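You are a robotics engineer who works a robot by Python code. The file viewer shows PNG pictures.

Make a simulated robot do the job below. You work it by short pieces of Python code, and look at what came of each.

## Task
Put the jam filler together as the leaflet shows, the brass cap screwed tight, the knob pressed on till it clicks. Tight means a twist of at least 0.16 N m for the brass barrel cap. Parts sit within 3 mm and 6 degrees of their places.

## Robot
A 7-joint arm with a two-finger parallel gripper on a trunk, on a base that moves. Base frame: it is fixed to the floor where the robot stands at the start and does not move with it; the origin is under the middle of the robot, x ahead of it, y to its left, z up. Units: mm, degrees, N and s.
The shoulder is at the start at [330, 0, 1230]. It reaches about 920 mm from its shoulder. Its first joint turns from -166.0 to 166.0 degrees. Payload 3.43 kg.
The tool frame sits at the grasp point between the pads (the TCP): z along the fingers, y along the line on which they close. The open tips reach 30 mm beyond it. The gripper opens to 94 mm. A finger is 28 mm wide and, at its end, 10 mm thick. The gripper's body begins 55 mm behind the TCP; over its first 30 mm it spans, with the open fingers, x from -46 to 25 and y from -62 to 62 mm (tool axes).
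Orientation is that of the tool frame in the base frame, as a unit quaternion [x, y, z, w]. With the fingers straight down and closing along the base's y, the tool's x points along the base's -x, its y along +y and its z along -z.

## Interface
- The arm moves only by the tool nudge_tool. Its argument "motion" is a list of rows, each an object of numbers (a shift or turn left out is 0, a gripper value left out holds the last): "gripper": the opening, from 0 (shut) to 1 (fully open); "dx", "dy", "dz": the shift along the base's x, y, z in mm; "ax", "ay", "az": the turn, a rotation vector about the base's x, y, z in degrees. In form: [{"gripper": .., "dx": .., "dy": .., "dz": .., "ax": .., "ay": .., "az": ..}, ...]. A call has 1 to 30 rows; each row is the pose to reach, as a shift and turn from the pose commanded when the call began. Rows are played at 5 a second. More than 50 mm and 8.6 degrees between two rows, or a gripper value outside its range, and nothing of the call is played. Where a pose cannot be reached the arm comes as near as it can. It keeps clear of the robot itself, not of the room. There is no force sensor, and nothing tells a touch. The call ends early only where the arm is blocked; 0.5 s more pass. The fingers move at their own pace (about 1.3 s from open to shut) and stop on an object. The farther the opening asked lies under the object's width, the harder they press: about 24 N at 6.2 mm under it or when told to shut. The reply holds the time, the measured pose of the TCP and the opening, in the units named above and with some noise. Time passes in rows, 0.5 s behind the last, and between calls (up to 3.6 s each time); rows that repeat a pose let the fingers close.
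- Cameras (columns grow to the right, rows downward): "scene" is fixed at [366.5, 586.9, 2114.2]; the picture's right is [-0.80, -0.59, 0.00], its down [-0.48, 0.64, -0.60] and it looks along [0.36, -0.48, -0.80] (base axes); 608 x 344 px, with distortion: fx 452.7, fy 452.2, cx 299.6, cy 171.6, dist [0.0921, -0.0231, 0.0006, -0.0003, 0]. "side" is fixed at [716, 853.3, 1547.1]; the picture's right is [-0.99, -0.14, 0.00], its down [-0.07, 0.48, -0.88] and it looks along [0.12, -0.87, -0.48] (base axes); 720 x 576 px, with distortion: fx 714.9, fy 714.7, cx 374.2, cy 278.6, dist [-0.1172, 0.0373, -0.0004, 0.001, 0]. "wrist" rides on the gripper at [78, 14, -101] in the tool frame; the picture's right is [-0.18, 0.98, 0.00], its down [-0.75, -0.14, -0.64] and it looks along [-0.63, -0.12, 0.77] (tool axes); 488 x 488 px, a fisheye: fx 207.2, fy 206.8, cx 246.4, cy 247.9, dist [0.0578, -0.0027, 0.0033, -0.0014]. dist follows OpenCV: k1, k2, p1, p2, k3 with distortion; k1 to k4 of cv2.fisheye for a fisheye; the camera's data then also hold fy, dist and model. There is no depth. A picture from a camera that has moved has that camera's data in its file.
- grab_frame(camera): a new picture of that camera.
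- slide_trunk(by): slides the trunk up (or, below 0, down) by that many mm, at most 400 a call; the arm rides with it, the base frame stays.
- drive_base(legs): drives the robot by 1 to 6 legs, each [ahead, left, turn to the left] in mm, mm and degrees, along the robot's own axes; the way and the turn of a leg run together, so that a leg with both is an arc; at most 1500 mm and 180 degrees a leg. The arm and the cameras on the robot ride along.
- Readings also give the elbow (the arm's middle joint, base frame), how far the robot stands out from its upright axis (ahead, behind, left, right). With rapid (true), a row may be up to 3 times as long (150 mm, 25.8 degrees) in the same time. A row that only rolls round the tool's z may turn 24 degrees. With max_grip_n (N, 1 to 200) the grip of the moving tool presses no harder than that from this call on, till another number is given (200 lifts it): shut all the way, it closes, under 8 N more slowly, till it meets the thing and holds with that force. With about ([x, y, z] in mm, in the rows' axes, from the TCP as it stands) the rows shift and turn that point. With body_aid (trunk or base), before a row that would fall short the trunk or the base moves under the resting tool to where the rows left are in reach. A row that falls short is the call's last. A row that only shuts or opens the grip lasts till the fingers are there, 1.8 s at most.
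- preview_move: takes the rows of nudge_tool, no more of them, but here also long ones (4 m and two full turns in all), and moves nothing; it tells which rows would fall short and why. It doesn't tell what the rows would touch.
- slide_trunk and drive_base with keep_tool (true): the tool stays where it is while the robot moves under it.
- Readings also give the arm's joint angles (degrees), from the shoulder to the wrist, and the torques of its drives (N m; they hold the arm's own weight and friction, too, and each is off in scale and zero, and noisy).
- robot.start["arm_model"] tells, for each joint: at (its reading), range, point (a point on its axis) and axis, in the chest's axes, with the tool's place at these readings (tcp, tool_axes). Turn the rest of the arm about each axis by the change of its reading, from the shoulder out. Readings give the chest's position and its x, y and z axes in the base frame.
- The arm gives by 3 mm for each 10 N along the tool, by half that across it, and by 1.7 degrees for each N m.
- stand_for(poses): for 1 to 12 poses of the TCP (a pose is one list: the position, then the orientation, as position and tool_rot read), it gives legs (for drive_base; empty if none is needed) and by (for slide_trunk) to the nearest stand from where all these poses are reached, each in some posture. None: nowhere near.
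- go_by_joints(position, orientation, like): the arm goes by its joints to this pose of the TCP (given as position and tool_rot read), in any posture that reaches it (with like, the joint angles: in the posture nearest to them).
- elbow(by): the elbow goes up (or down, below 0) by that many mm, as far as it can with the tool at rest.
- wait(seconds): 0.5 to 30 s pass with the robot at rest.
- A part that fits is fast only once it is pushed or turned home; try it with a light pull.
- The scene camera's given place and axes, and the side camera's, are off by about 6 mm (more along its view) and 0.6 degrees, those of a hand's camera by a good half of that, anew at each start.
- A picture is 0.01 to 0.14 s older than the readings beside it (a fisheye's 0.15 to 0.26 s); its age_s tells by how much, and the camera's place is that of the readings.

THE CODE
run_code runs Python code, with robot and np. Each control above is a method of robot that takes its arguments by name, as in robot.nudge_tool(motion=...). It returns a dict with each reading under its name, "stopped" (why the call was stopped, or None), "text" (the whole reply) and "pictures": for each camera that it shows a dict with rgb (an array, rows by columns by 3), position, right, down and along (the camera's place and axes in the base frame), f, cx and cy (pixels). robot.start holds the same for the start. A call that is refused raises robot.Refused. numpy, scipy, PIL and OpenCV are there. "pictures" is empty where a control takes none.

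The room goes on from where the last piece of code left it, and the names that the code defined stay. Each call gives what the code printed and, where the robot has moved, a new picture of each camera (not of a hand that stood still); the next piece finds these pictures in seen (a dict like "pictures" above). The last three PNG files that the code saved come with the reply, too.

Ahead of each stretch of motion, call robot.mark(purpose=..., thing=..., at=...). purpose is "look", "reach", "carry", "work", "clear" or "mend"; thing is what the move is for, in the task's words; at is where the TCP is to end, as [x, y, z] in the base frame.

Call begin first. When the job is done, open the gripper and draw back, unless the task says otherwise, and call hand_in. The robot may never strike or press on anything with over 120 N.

Request:
begin()

```text
The code runs in /workdir/runs/start0.
t: 0.0
position: [460.3, -465.9, 999.1]
tool_rot: [0.0, 1.0, 0.0, 0.0]
finger_gap: 93.9
joint angles: [124.6, 95.5, -98.2, 118.1, 91.1, -80.2, -6.9]
joint torques: [-0.67, 15.48, 10.59, 1.14, -0.92, -0.18, 0.2]
elbow: [149.3, -324.7, 1258.4]
trunk travel left (down, up): [-425.0, 185.0]
robot x, y, heading: [3.3, -2.1, -0.3]
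stands out: [546.0, 450.0, 290.0, 528.0]
chest position: [329.9, 0.5, 1230.4]
chest axes: [[1.0, 0.0, -0.0001], [0.0, 1.0, 0.0001], [0.0001, -0.0001, 1.0]]
at 0 s; pictures: scene, wrist, side
```

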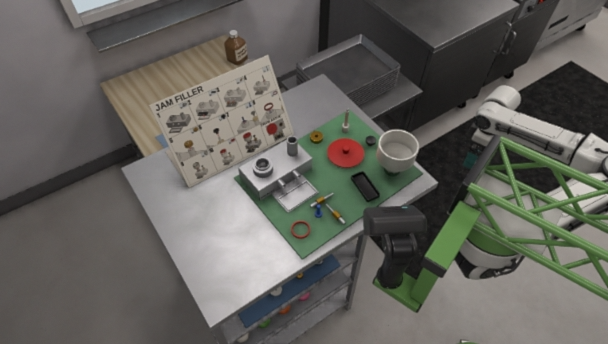

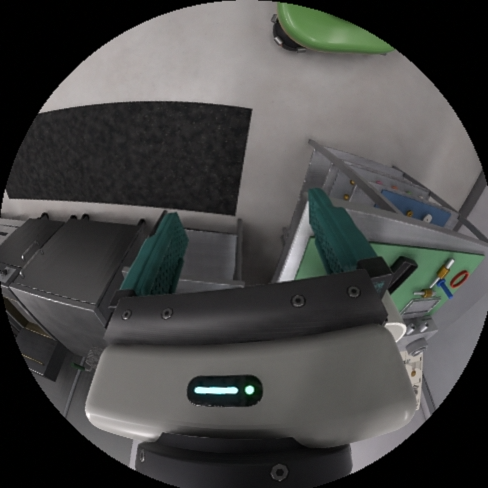

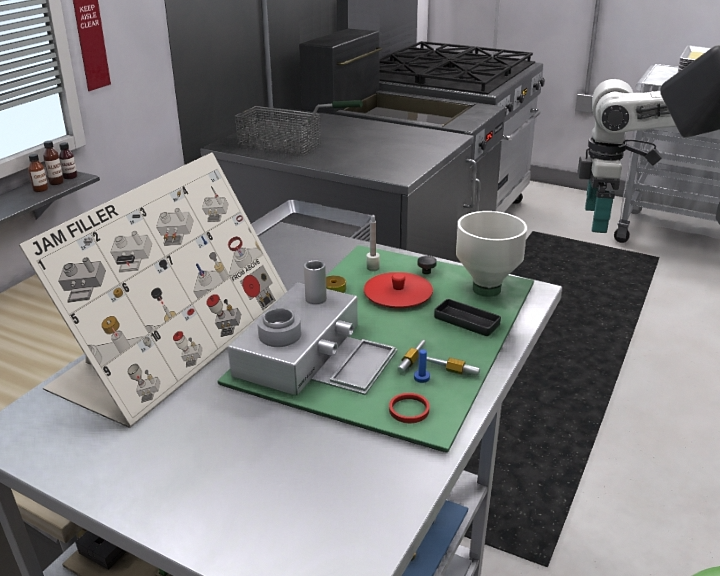

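```python
from PIL import Image
import cv2, json
print(robot.start.keys())
print({k:v for k,v in robot.start.items() if k not in('pictures','text')})
P=robot.start['pictures']
for k,v in P.items(): print(k,{a:b for a,b in v.items() if a!='rgb'})
def crop(p,x0,y0,x1,y1,s,name):
    im=p['rgb'] if isinstance(p,dict) else p
    c=cv2.resize(np.ascontiguousarray(im[y0:y1,x0:x1]),None,fx=s,fy=s,interpolation=cv2.INTER_CUBIC)
    Image.fromarray(c).save(name)
crop(P['side'],10,140,300,430,4,'a.png')
crop(P['side'],200,190,560,460,4,'b.png')
crop(P['scene'],140,45,440,265,4,'c.png')
```

```text
dict_keys(['stopped', 'text', 't', 'position', 'tool_rot', 'finger_gap', 'joint angles', 'joint torques', 'elbow', 'trunk travel left (down, up)', 'robot x, y, heading', 'stands out', 'chest position', 'chest axes', 'pictures', 'arm_model'])
{'stopped': None, 't': 0.0, 'position': [460.3, -465.9, 999.1], 'tool_rot': [0.0, 1.0, 0.0, 0.0], 'finger_gap': 93.9, 'joint angles': [124.6, 95.5, -98.2, 118.1, 91.1, -80.2, -6.9], 'joint torques': [-0.67, 15.48, 10.59, 1.14, -0.92, -0.18, 0.2], 'elbow': [149.3, -324.7, 1258.4], 'trunk travel left (down, up)': [-425.0, 185.0], 'robot x, y, heading': [3.3, -2.1, -0.3], 'stands out': [546.0, 450.0, 290.0, 528.0], 'chest position': [329.9, 0.5, 1230.4], 'chest axes': [[1.0, 0.0, -0.0001], [0.0, 1.0, 0.0001], [0.0001, -0.0001, 1.0]], 'arm_model': {'at': [124.55, 95.54, -98.2, 118.13, 91.06, -80.17, -6.9], 'range': [[-164.0, 164.0], [-66.0, 124.0], [-147.0, 147.0], [2.0, 147.0], [-164.0, 164.0], [-115.0, 115.0], [-172.0, 172.0]], 'point': [[-0.1, 0.1, 100.2], [-0.1, 0.1, 0.2], [-62.9, -91.1, 11.0], [-179.2, -325.5, 30.8], [-80.7, -375.2, 13.5], [130.4, -465.9, -24.7], [130.4, -465.9, -94.7]], 'axis': [[0.0001, -0.0001, -1.0], [-0.8236, 0.5672, -0.0001],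 [-0.5645, -0.8197, 0.0966], [0.1717, -0.0021, 0.9852], [0.9782, -0.1186, -0.1707], [-0.1204, -0.9927, 0.0001], [0.0001, -0.0001, -1.0]], 'slides': [False, False, False, False, False, False, False], 'tcp': [130.4, -465.9, -229.7], 'tool_axes': [[-1.0, 0.0002, -0.0001], [0.0002, 1.0, -0.0001], [0.0001, -0.0001, -1.0]]}}
scene {'position': array([ 366.5,  586.9, 2114.2]), 'right': array([-0.8049, -0.5934,  0.    ]), 'down': array([-0.4751,  0.6445, -0.5991]), 'along': array([ 0.3555, -0.4822, -0.8007]), 'f': 452.7, 'cx': 299.6, 'cy': 171.6, 'fy': 452.2, 'dist': array([ 0.0921, -0.0231,  0.0006, -0.0003,  0.    ]), 'model': 'radial', 'age_s': 0.106}
wrist {'position': array([ 382.9, -450.7, 1100.6]), 'right': array([1.850e-01, 9.828e-01, 1.000e-04]), 'down': array([ 0.754 , -0.142 ,  0.6412]), 'along': array([ 0.6303, -0.1186, -0.7674]), 'f': 207.2, 'cx': 246.4, 'cy': 247.9, 'fy': 206.8, 'dist': array([ 0.0578, -0.0027,  0.0033, -0.0014]), 'model': 'fisheye', 'age_s': 0.175}
side {'position': array([ 716. ,  853.3, 1547.1]), 'right': array([-0.9902, -0.1399,  0.    ]), 'down': array([-0.0677,  0.4793, -0.875 ]), 'along': array([ 0.1224, -0.8664, -0.4841]), 'f': 714.9, 'cx': 374.2, 'cy': 278.6, 'fy': 714.7, 'dist': array([-0.1172,  0.0373, -0.0004,  0.001 ,  0.    ]), 'model': 'radial', 'age_s': 0.116}
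at 0 s; pictures: a.png, b.png, c.png
```

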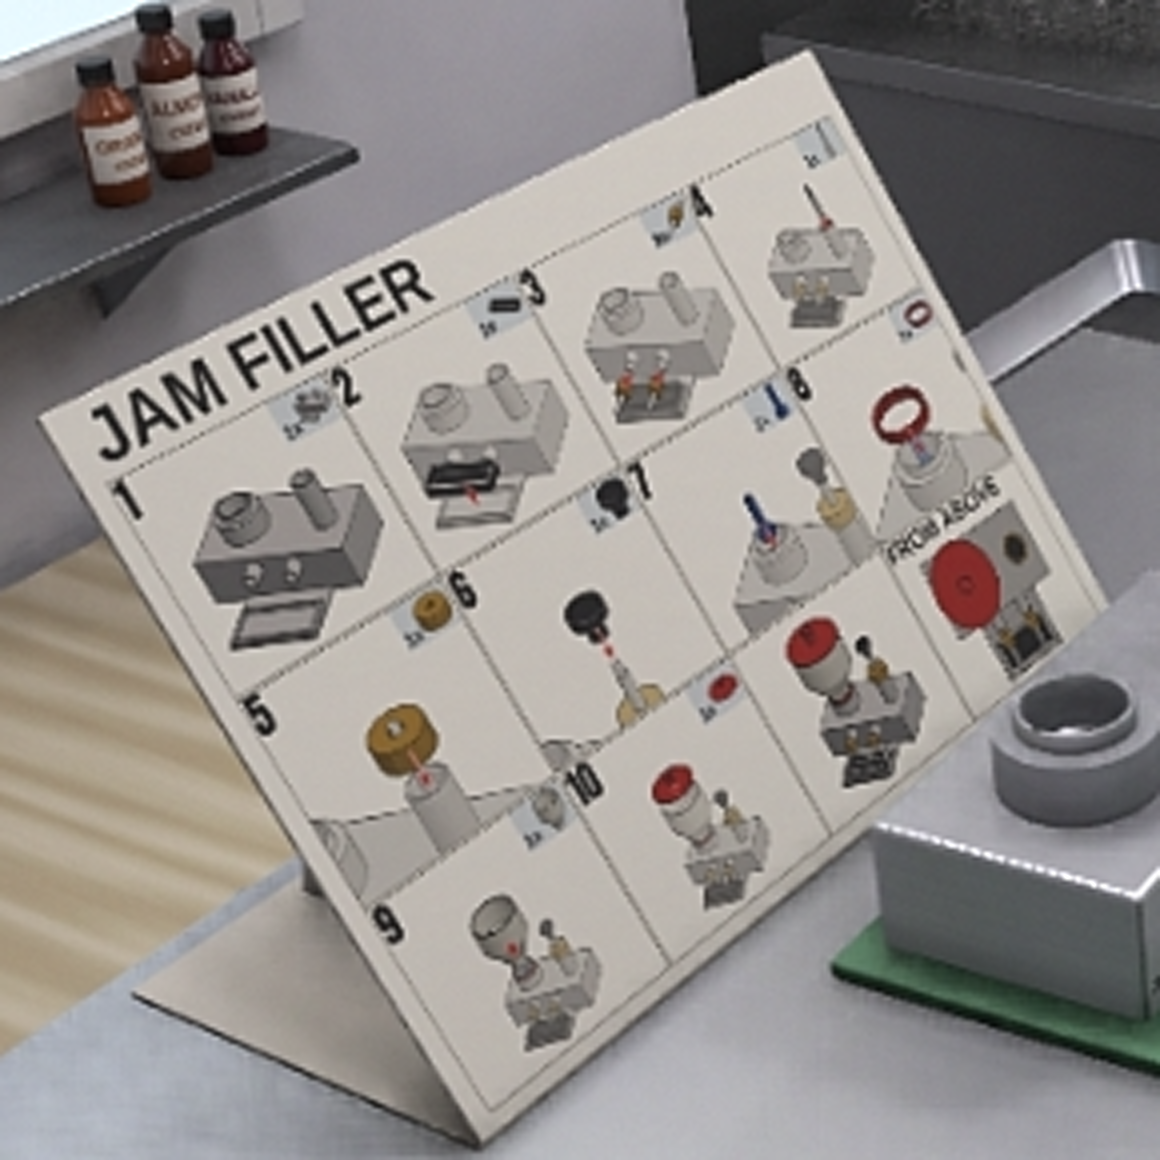

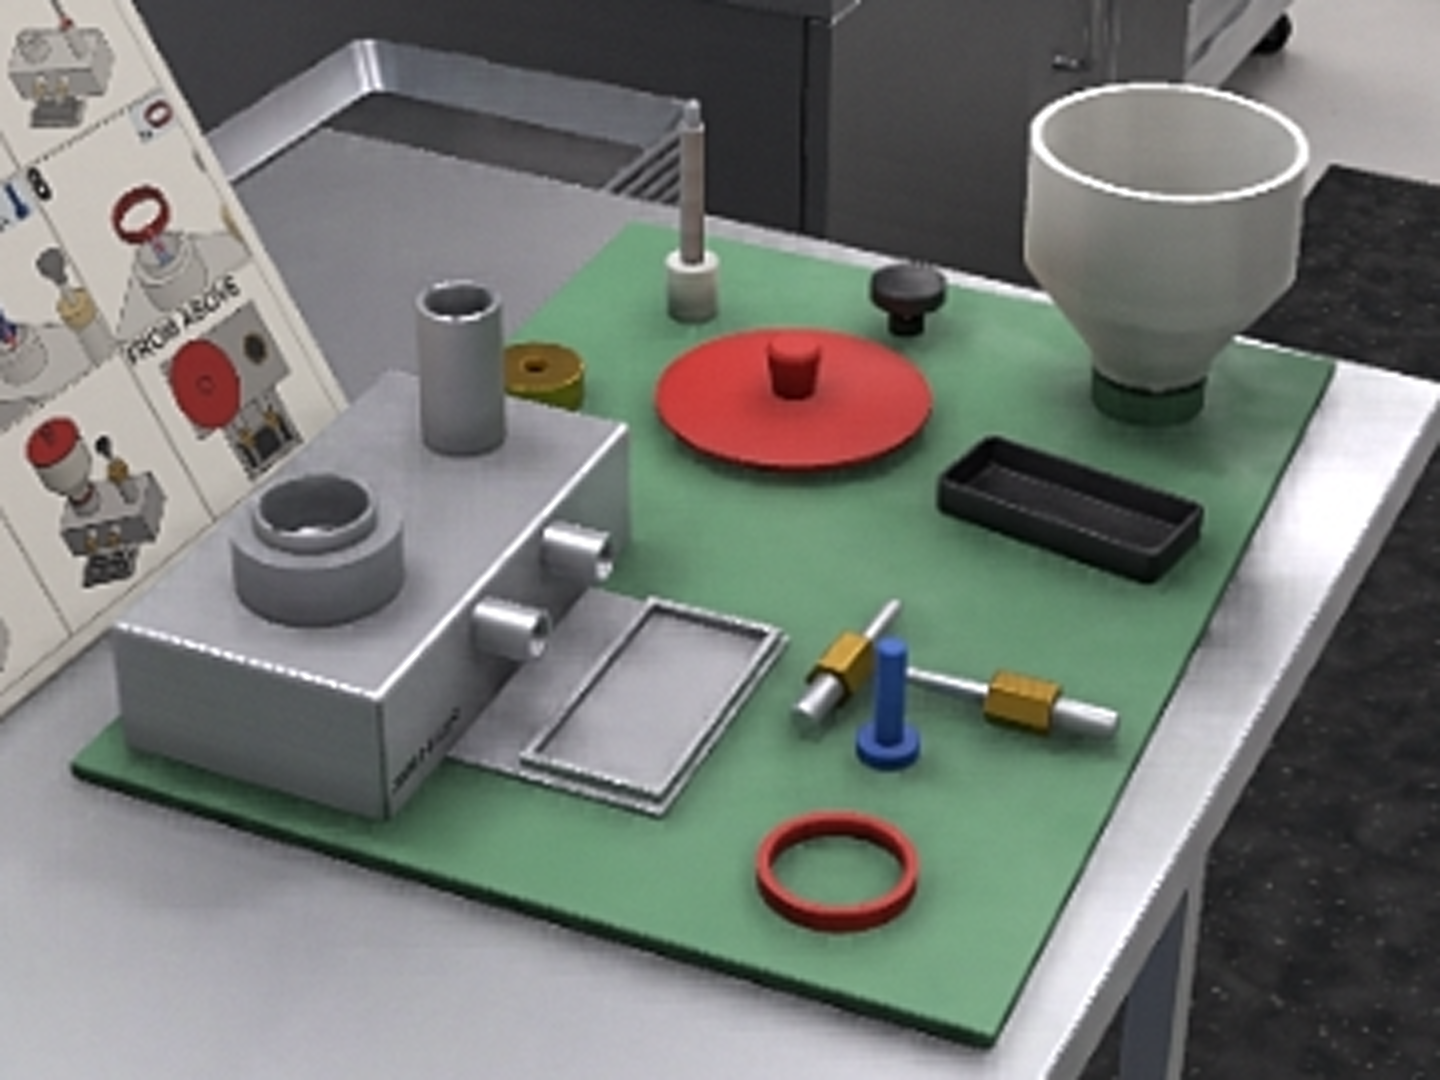

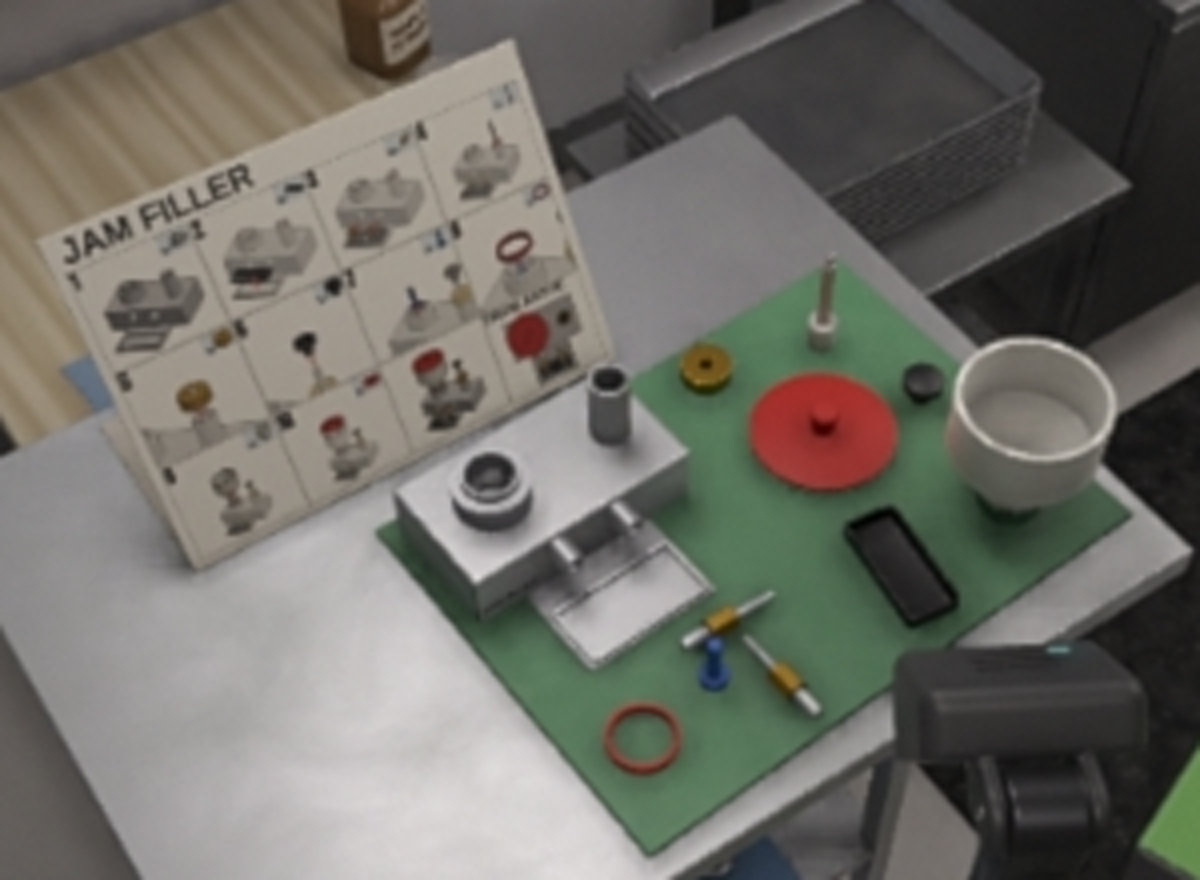

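```python
import time
def grab(c,n=1):
    ims=[]
    for i in range(n):
        r=robot.grab_frame(camera=c); p=r['pictures'][c]; ims.append(p['rgb'].astype(np.float32))
    p=dict(p); p['rgb']=np.clip(np.mean(ims,0)+.5,0,255).astype(np.uint8); p['f32']=np.mean(ims,0); p['r']={k:v for k,v in r.items() if k!='pictures'}
    return p
t0=time.time()
S0=grab('side',8); C0=grab('scene',8)
print(time.time()-t0, S0['r'])
src=np.float32([[20,243],[212,152],[289,292],[130,426]])
# bottom right corner is hidden: estimate by eye
H=cv2.getPerspectiveTransform(src,np.float32([[0,0],[1500,0],[1500,1100],[0,1100]]))
Image.fromarray(cv2.warpPerspective(S0['rgb'],H,(1550,1150),flags=cv2.INTER_LANCZOS4)).save('a.png')
```

```text
10.62224292755127 {'stopped': None, 'text': 'taken', 'taken': ''}
at 0 s; pictures: a.png
```

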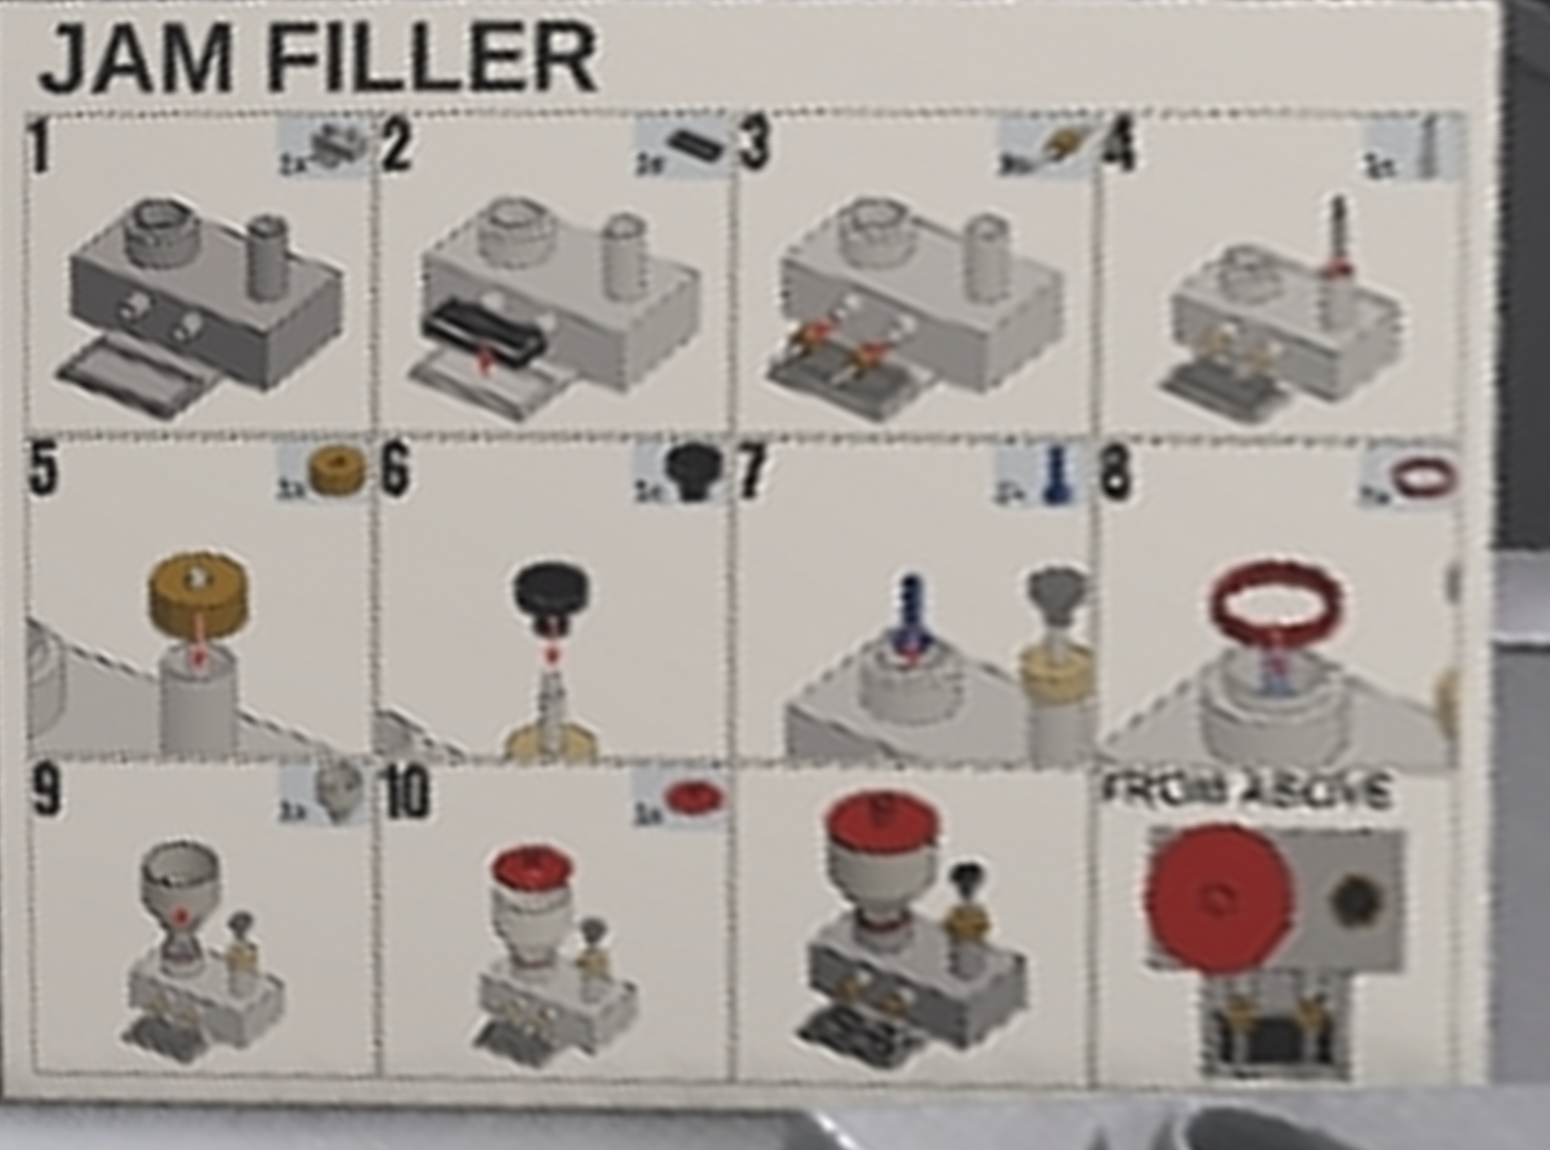

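```python
from scipy.spatial.transform import Rotation as Rot
from scipy.optimize import least_squares
def Kmat(p): return np.array([[p['f'],0,p['cx']],[0,p['fy'],p['cy']],[0,0,1.]])
def Rc(p):
    R=np.array([p['right'],p['down'],p['along']],float)
    u,s,vt=np.linalg.svd(R); return u@vt
def proj(p,X):
    X=np.atleast_2d(np.array(X,float)); Xc=(X-p['position'])@Rc(p).T
    if p['model']=='fisheye':
        r=np.hypot(Xc[:,0],Xc[:,1])+1e-12; th=np.arctan2(r,Xc[:,2]); k=p['dist']
        td=th*(1+k[0]*th**2+k[1]*th**4+k[2]*th**6+k[3]*th**8)
        return np.c_[p['cx']+p['f']*td*Xc[:,0]/r,p['cy']+p['fy']*td*Xc[:,1]/r]
    x=Xc[:,0]/Xc[:,2]; y=Xc[:,1]/Xc[:,2]; k1,k2,p1,p2,k3=p['dist']; r2=x*x+y*y; d=1+k1*r2+k2*r2*r2+k3*r2**3
    return np.c_[p['cx']+p['f']*(x*d+2*p1*x*y+p2*(r2+2*x*x)),p['cy']+p['fy']*(y*d+p1*(r2+2*y*y)+2*p2*x*y)]
def ray(p,uv):
    uv=np.atleast_2d(np.array(uv,float))
    if p['model']=='fisheye':
        x=(uv[:,0]-p['cx'])/p['f']; y=(uv[:,1]-p['cy'])/p['fy']; td=np.hypot(x,y)+1e-12; th=td.copy(); k=p['dist']
        for i in range(20): th=th-(th*(1+k[0]*th**2+k[1]*th**4+k[2]*th**6+k[3]*th**8)-td)/(1+3*k[0]*th**2+5*k[1]*th**4+7*k[2]*th**6+9*k[3]*th**8)
        d=np.c_[np.sin(th)*x/td,np.sin(th)*y/td,np.cos(th)]
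    else:
        n=cv2.undistortPoints(uv.reshape(-1,1,2),Kmat(p),np.array(p['dist'])).reshape(-1,2); d=np.c_[n,np.ones(len(n))]; d/=np.linalg.norm(d,axis=1)[:,None]
    return d@Rc(p)
def onz(p,uv,z):
    d=ray(p,uv); o=np.array(p['position']); X=o+d*((z-o[2])/d[:,2])[:,None]; return X[0] if len(X)==1 else X
def tri(obs):
    A=np.zeros((3,3)); b=np.zeros(3)
    for p,uv in obs:
        d=ray(p,uv)[0]; M=np.eye(3)-np.outer(d,d); A+=M; b+=M@p['position']
    X=np.linalg.solve(A,b); return X,[np.round(proj(p,X)[0]-uv,1) for p,uv in obs]
def zoom(p,x0,y0,x1,y1,s,name,pts=None,lines=None,grid=10,gamma=1.0):
    im=p.get('f32',p['rgb']).astype(np.float32)
    M=np.float32([[s,0,-x0*s],[0,s,-y0*s]])
    c=cv2.warpAffine(im,M,(int((x1-x0)*s),int((y1-y0)*s)),flags=cv2.INTER_CUBIC)
    c=(255*(np.clip(c,0,255)/255)**gamma).astype(np.uint8)
    if grid:
        for x in range(int(np.ceil(x0/grid))*grid,int(x1),grid):
            cv2.line(c,(int((x-x0)*s),0),(int((x-x0)*s),8),(255,255,0),1); cv2.putText(c,str(x),(int((x-x0)*s)-12,20),0,.4,(255,255,0),1)
        for y in range(int(np.ceil(y0/grid))*grid,int(y1),grid):
            cv2.line(c,(0,int((y-y0)*s)),(8,int((y-y0)*s)),(255,255,0),1); cv2.putText(c,str(y),(10,int((y-y0)*s)+4),0,.4,(255,255,0),1)
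    if lines is not None:
        for L in lines:
            q=(proj(p,L)-[x0,y0])*s; cv2.polylines(c,[(q*16).astype(np.int32)],False,(0,255,255),1,cv2.LINE_AA,4)
    if pts is not None:
        for q in (proj(p,pts)-[x0,y0])*s: cv2.circle(c,tuple(int(round(a)) for a in q),3,(255,0,255),-1)
    if name: Image.fromarray(c).save(name)
    return c
np.set_printoptions(precision=2,suppress=True,linewidth=160)
zoom(S0,210,240,400,420,7,'a.png'); zoom(S0,350,200,540,440,6,'b.png'); zoom(C0,230,100,430,265,7,'c.png')
```

```text
at 0 s; pictures: a.png, b.png, c.png
```

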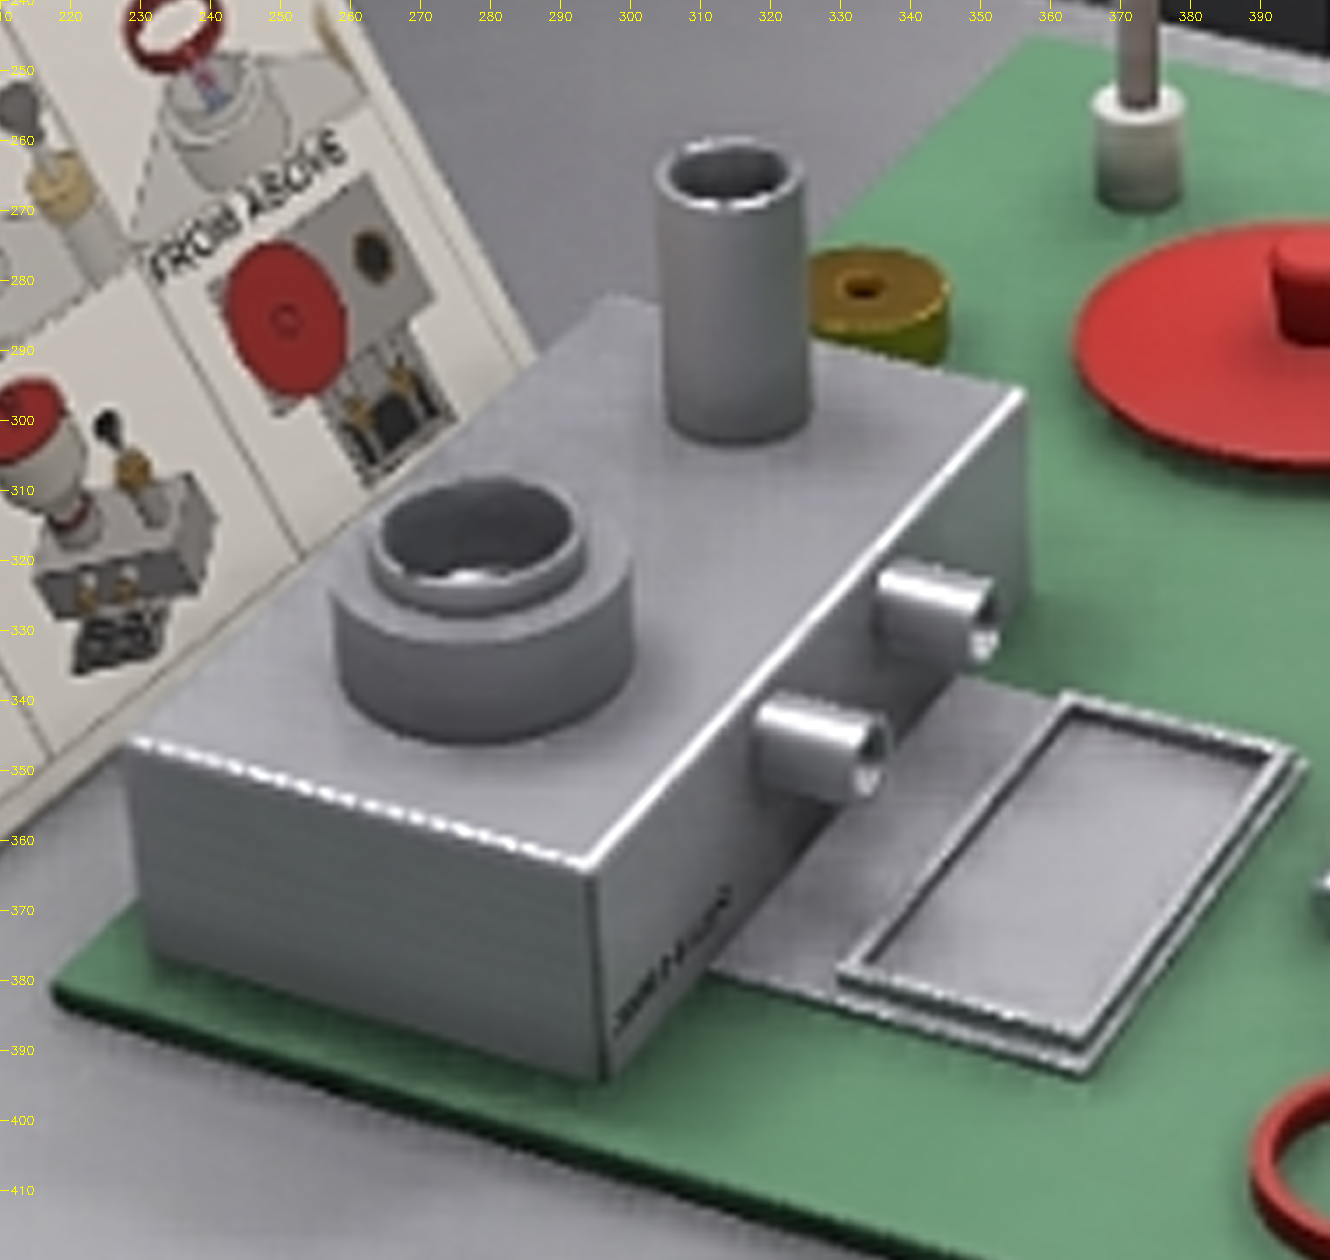

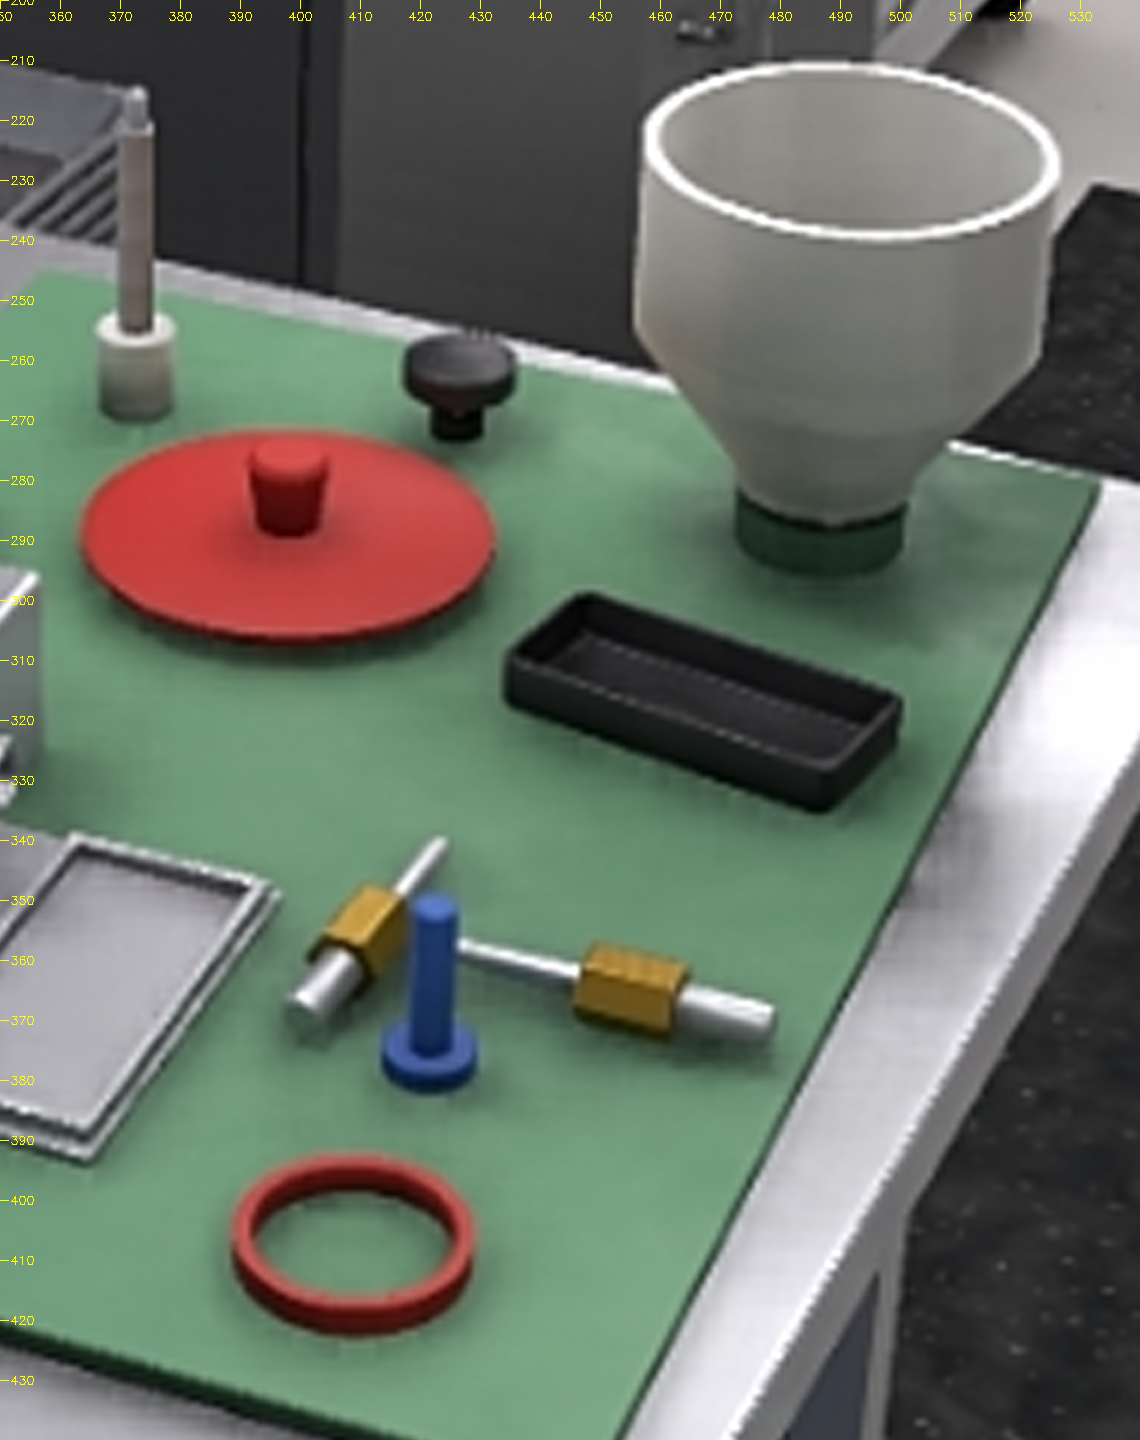

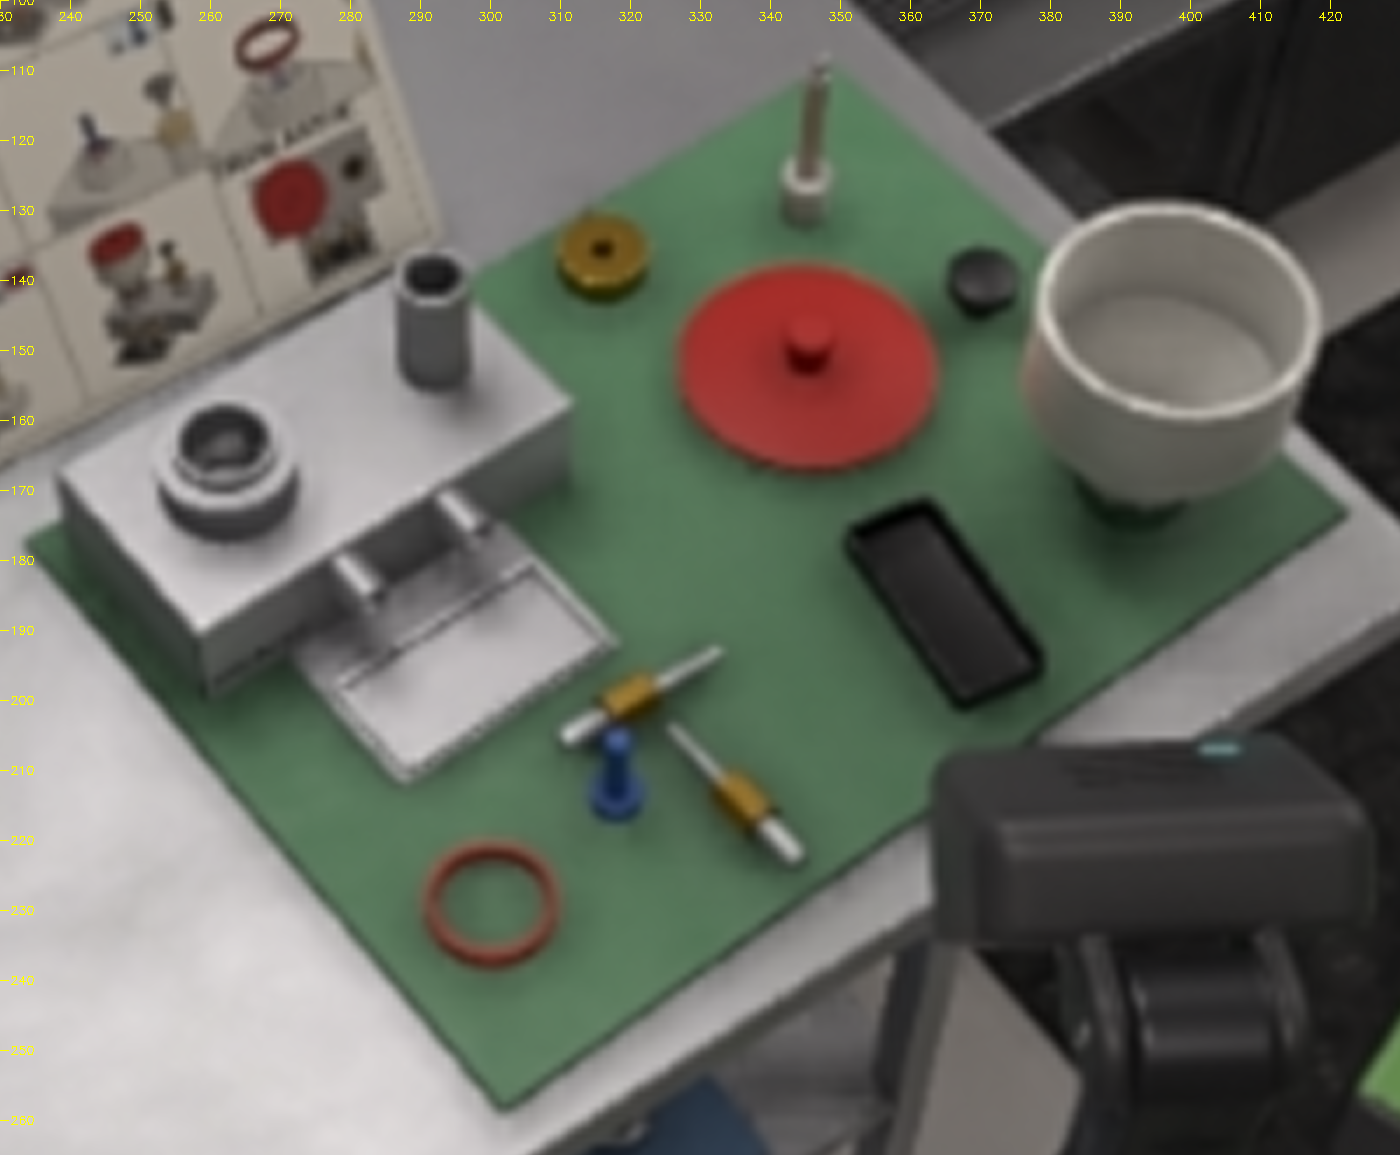

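```python
A=lambda x,y:(210+x/7,240+y/7)
B=lambda x,y:(350+x/6,200+y/6)
Cc=lambda x,y:(230+x/7,100+y/7)
F={'matFL':((447.5,447),Cc(505,1108)),'matBL':(A(52,987),Cc(25,540)),'matFR':(B(1102,486),Cc(1348,513)),'matBR':(A(1035,35),Cc(838,64)),
'bodyFL':(A(592,866),Cc(200,627)),'bodyBL':(A(125,738),Cc(57,475)),'bodyFR':(A(1026,392),Cc(574,402)),'bodyFLb':(A(603,1083),Cc(210,695)),
'barrel':(A(730,175),Cc(432,275)),'sock':(A(477,532),Cc(224,441)),'plateFL':(A(1085,1074),Cc(405,784)),'plateFR':(A(1308,762),Cc(620,643)),
'cap':(A(864,287),Cc(603,250)),'rodtip':(B(137,92),Cc(822,63)),'knob':(B(460,358),Cc(984,278)),'lidknob':(B(288,456),Cc(811,329)),'hop':(B(852,150),Cc(1178,309)),
'valve':(B(434,906),Cc(617,739)),'ring':(B(353,1234),Cc(491,902)),'n1tip':(B(443,841),Cc(720,651)),'n1end':(B(302,1008),Cc(565,740)),'n2end':(B(772,1020),Cc(798,857)),'n1':(B(360,935),Cc(632,697)),'n2':(B(630,990),Cc(742,801)),
'trayBR':(B(588,592),Cc(928,497)),'trayBL':(B(503,660),Cc(843,530)),'trayFL':(B(828,772),Cc(962,705)),'trayFR':(B(905,703),Cc(1048,657)),
'port1':(A(870,762),Cc(372,594)),'port2':(A(985,627),Cc(478,528)),'leafTL':((20,243),(149.5,105)),'leafTR':((212,152),(268,55)),'leafBL':((130,426),(189,187.5))}
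X0={}
for k,(a,b) in F.items():
    X,e=tri([(S0,np.array(a)),(C0,np.array(b))]); X0[k]=X; print(k,X,e)
```

```text
matFL [721.42  91.24 860.78] [array([-0.9, -0.7]), array([0.3, 0.5])]
matBL [1094.17  -18.44  852.92] [array([-0.5, -0.3]), array([0.2, 0.2])]
matFR [ 577.31 -410.08  861.73] [array([-1. , -0.6]), array([0.4, 0.6])]
matBR [ 947.39 -527.2   856.99] [array([-0.2, -0.1]), array([0.1, 0.1])]
bodyFL [958.88   2.64 917.16] [array([-1.1, -0.7]), array([0.4, 0.5])]
bodyBL [1070.25  -24.42  919.54] [array([0.2, 0.1]), array([-0.1, -0.1])]
bodyFR [ 897.5  -205.08  919.42] [array([-0.6, -0.4]), array([0.2, 0.3])]
bodyFLb [960.5    0.22 856.17] [array([-1.1, -0.7]), array([0.4, 0.5])]
barrel [ 965.07 -182.78  987.13] [array([-0.6, -0.4]), array([0.2, 0.3])]
sock [999.07 -66.81 954.65] [array([-0.5, -0.3]), array([0.2, 0.2])]
plateFL [854.48 -12.95 860.58] [array([-1.1, -0.7]), array([0.4, 0.5])]
plateFR [ 818.63 -134.63  864.2 ] [array([-0.9, -0.6]), array([0.3, 0.4])]
cap [ 962.04 -322.8   879.09] [array([-0.4, -0.3]), array([0.2, 0.2])]
rodtip [ 897.81 -414.41  979.86] [array([-0., -0.]), array([0., 0.])]
knob [ 789.88 -412.81  891.34] [array([-0.3, -0.2]), array([0.1, 0.1])]
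lidknob [ 838.73 -327.61  897.34] [array([-0.7, -0.5]), array([0.3, 0.4])]
hop [ 670.13 -359.32 1000.1 ] [array([-0.8, -0.5]), array([0.3, 0.4])]
valve [771.64 -62.26 914.19] [array([-1. , -0.7]), array([0.3, 0.5])]
ring [783.45  16.95 868.27] [array([-0.9, -0.6]), array([0.3, 0.5])]
n1tip [ 775.   -153.87  872.94] [array([-0.8, -0.5]), array([0.3, 0.4])]
n1end [805.63 -70.76 871.77] [array([-0.7, -0.5]), array([0.2, 0.4])]
n2end [682.87 -80.15 874.34] [array([-1.5, -1.1]), array([0.5, 0.8])]
n1 [ 794.32 -109.45  869.96] [array([-1. , -0.7]), array([0.3, 0.5])]
n2 [720.37 -91.1  872.27] [array([-1.3, -0.9]), array([0.4, 0.7])]
trayBR [ 741.36 -283.74  881.28] [array([-0.8, -0.5]), array([0.3, 0.4])]
trayBL [ 764.56 -244.13  878.92] [array([-0.8, -0.5]), array([0.3, 0.4])]
trayFL [ 666.93 -191.11  880.91] [array([-0.2, -0.1]), array([0.1, 0.1])]
trayFR [ 646.55 -237.78  878.77] [array([-1.5, -1. ]), array([0.5, 0.8])]
port1 [912.33 -65.93 902.76] [array([-1.6, -1. ]), array([0.5, 0.7])]
port2 [ 896.14 -126.96  901.31] [array([-1.4, -0.9]), array([0.5, 0.7])]
leafTL [1330.39   53.86 1117.83] [array([1.1, 0.5]), array([-0.5, -0.3])]
leafTR [1186.04 -344.4  1120.38] [array([0.3, 0.2]), array([-0.1, -0.1])]
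leafBL [1192.77   99.08  844.07] [array([0., 0.]), array([-0., -0.])]
at 0 s; pictures: none, as the robot has not moved
```

```python
AM=robot.start['arm_model']
def Rdown(psi): return Rot.from_euler('z',psi,degrees=True)*Rot.from_quat([0,1,0,0])
def pose(p,psi): return [float(a) for a in p]+[float(a) for a in Rdown(psi).as_quat()]
key={'tray':([705,-239,895],-27),'trayP':([865,-83,897],-106),'n2':([720,-91,890],164),'n1':([794,-109,890],70),'port':([900,-62,925],-16),
'pist':([898,-414,970],-16),'barrel':([965,-183,1130],-16),'cap':([962,-323,893],-16),'knob':([790,-413,905],-16),'sock':([999,-67,985],-16),'hop':([620,-340,1000],74),'lid':([999,-67,1160],-16)}
print(robot.stand_for(poses=[pose(*v) for v in key.values()]))
for k in ['cap','pist','sock']: print(k,robot.stand_for(poses=[pose(*key[k])])['text'])
W0=grab('wrist',4)
print(onz(W0,[(290,45),(390,50)],0), onz(W0,[(390,50),(290,25)],150))
zoom(S0,560,40,720,250,6,'a.png'); zoom(W0,90,150,420,340,4,'b.png',grid=20); zoom(C0,340,60,608,344,4,'c.png',grid=20)
```

```text
{'stopped': None, 'text': 'legs: [[150.0, -75.0, 0.0]]\nby: 0.0', 'legs': [[150.0, -75.0, 0.0]], 'by': 0.0, 'pictures': {}}
cap legs: [[150.0, -75.0, 0.0]]
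by: 0.0
pist legs: [[75.0, -150.0, 0.0]]
by: 0.0
sock legs: [[150.0, 0.0, 0.0]]
by: 0.0
[[ 146.47 -205.56    0.  ]
 [ 157.6   317.53    0.  ]] [[ 188.31  212.82  150.  ]
 [  93.33 -225.27  150.  ]]
at 0 s; pictures: scene, wrist, side, a.png, b.png, c.png
```

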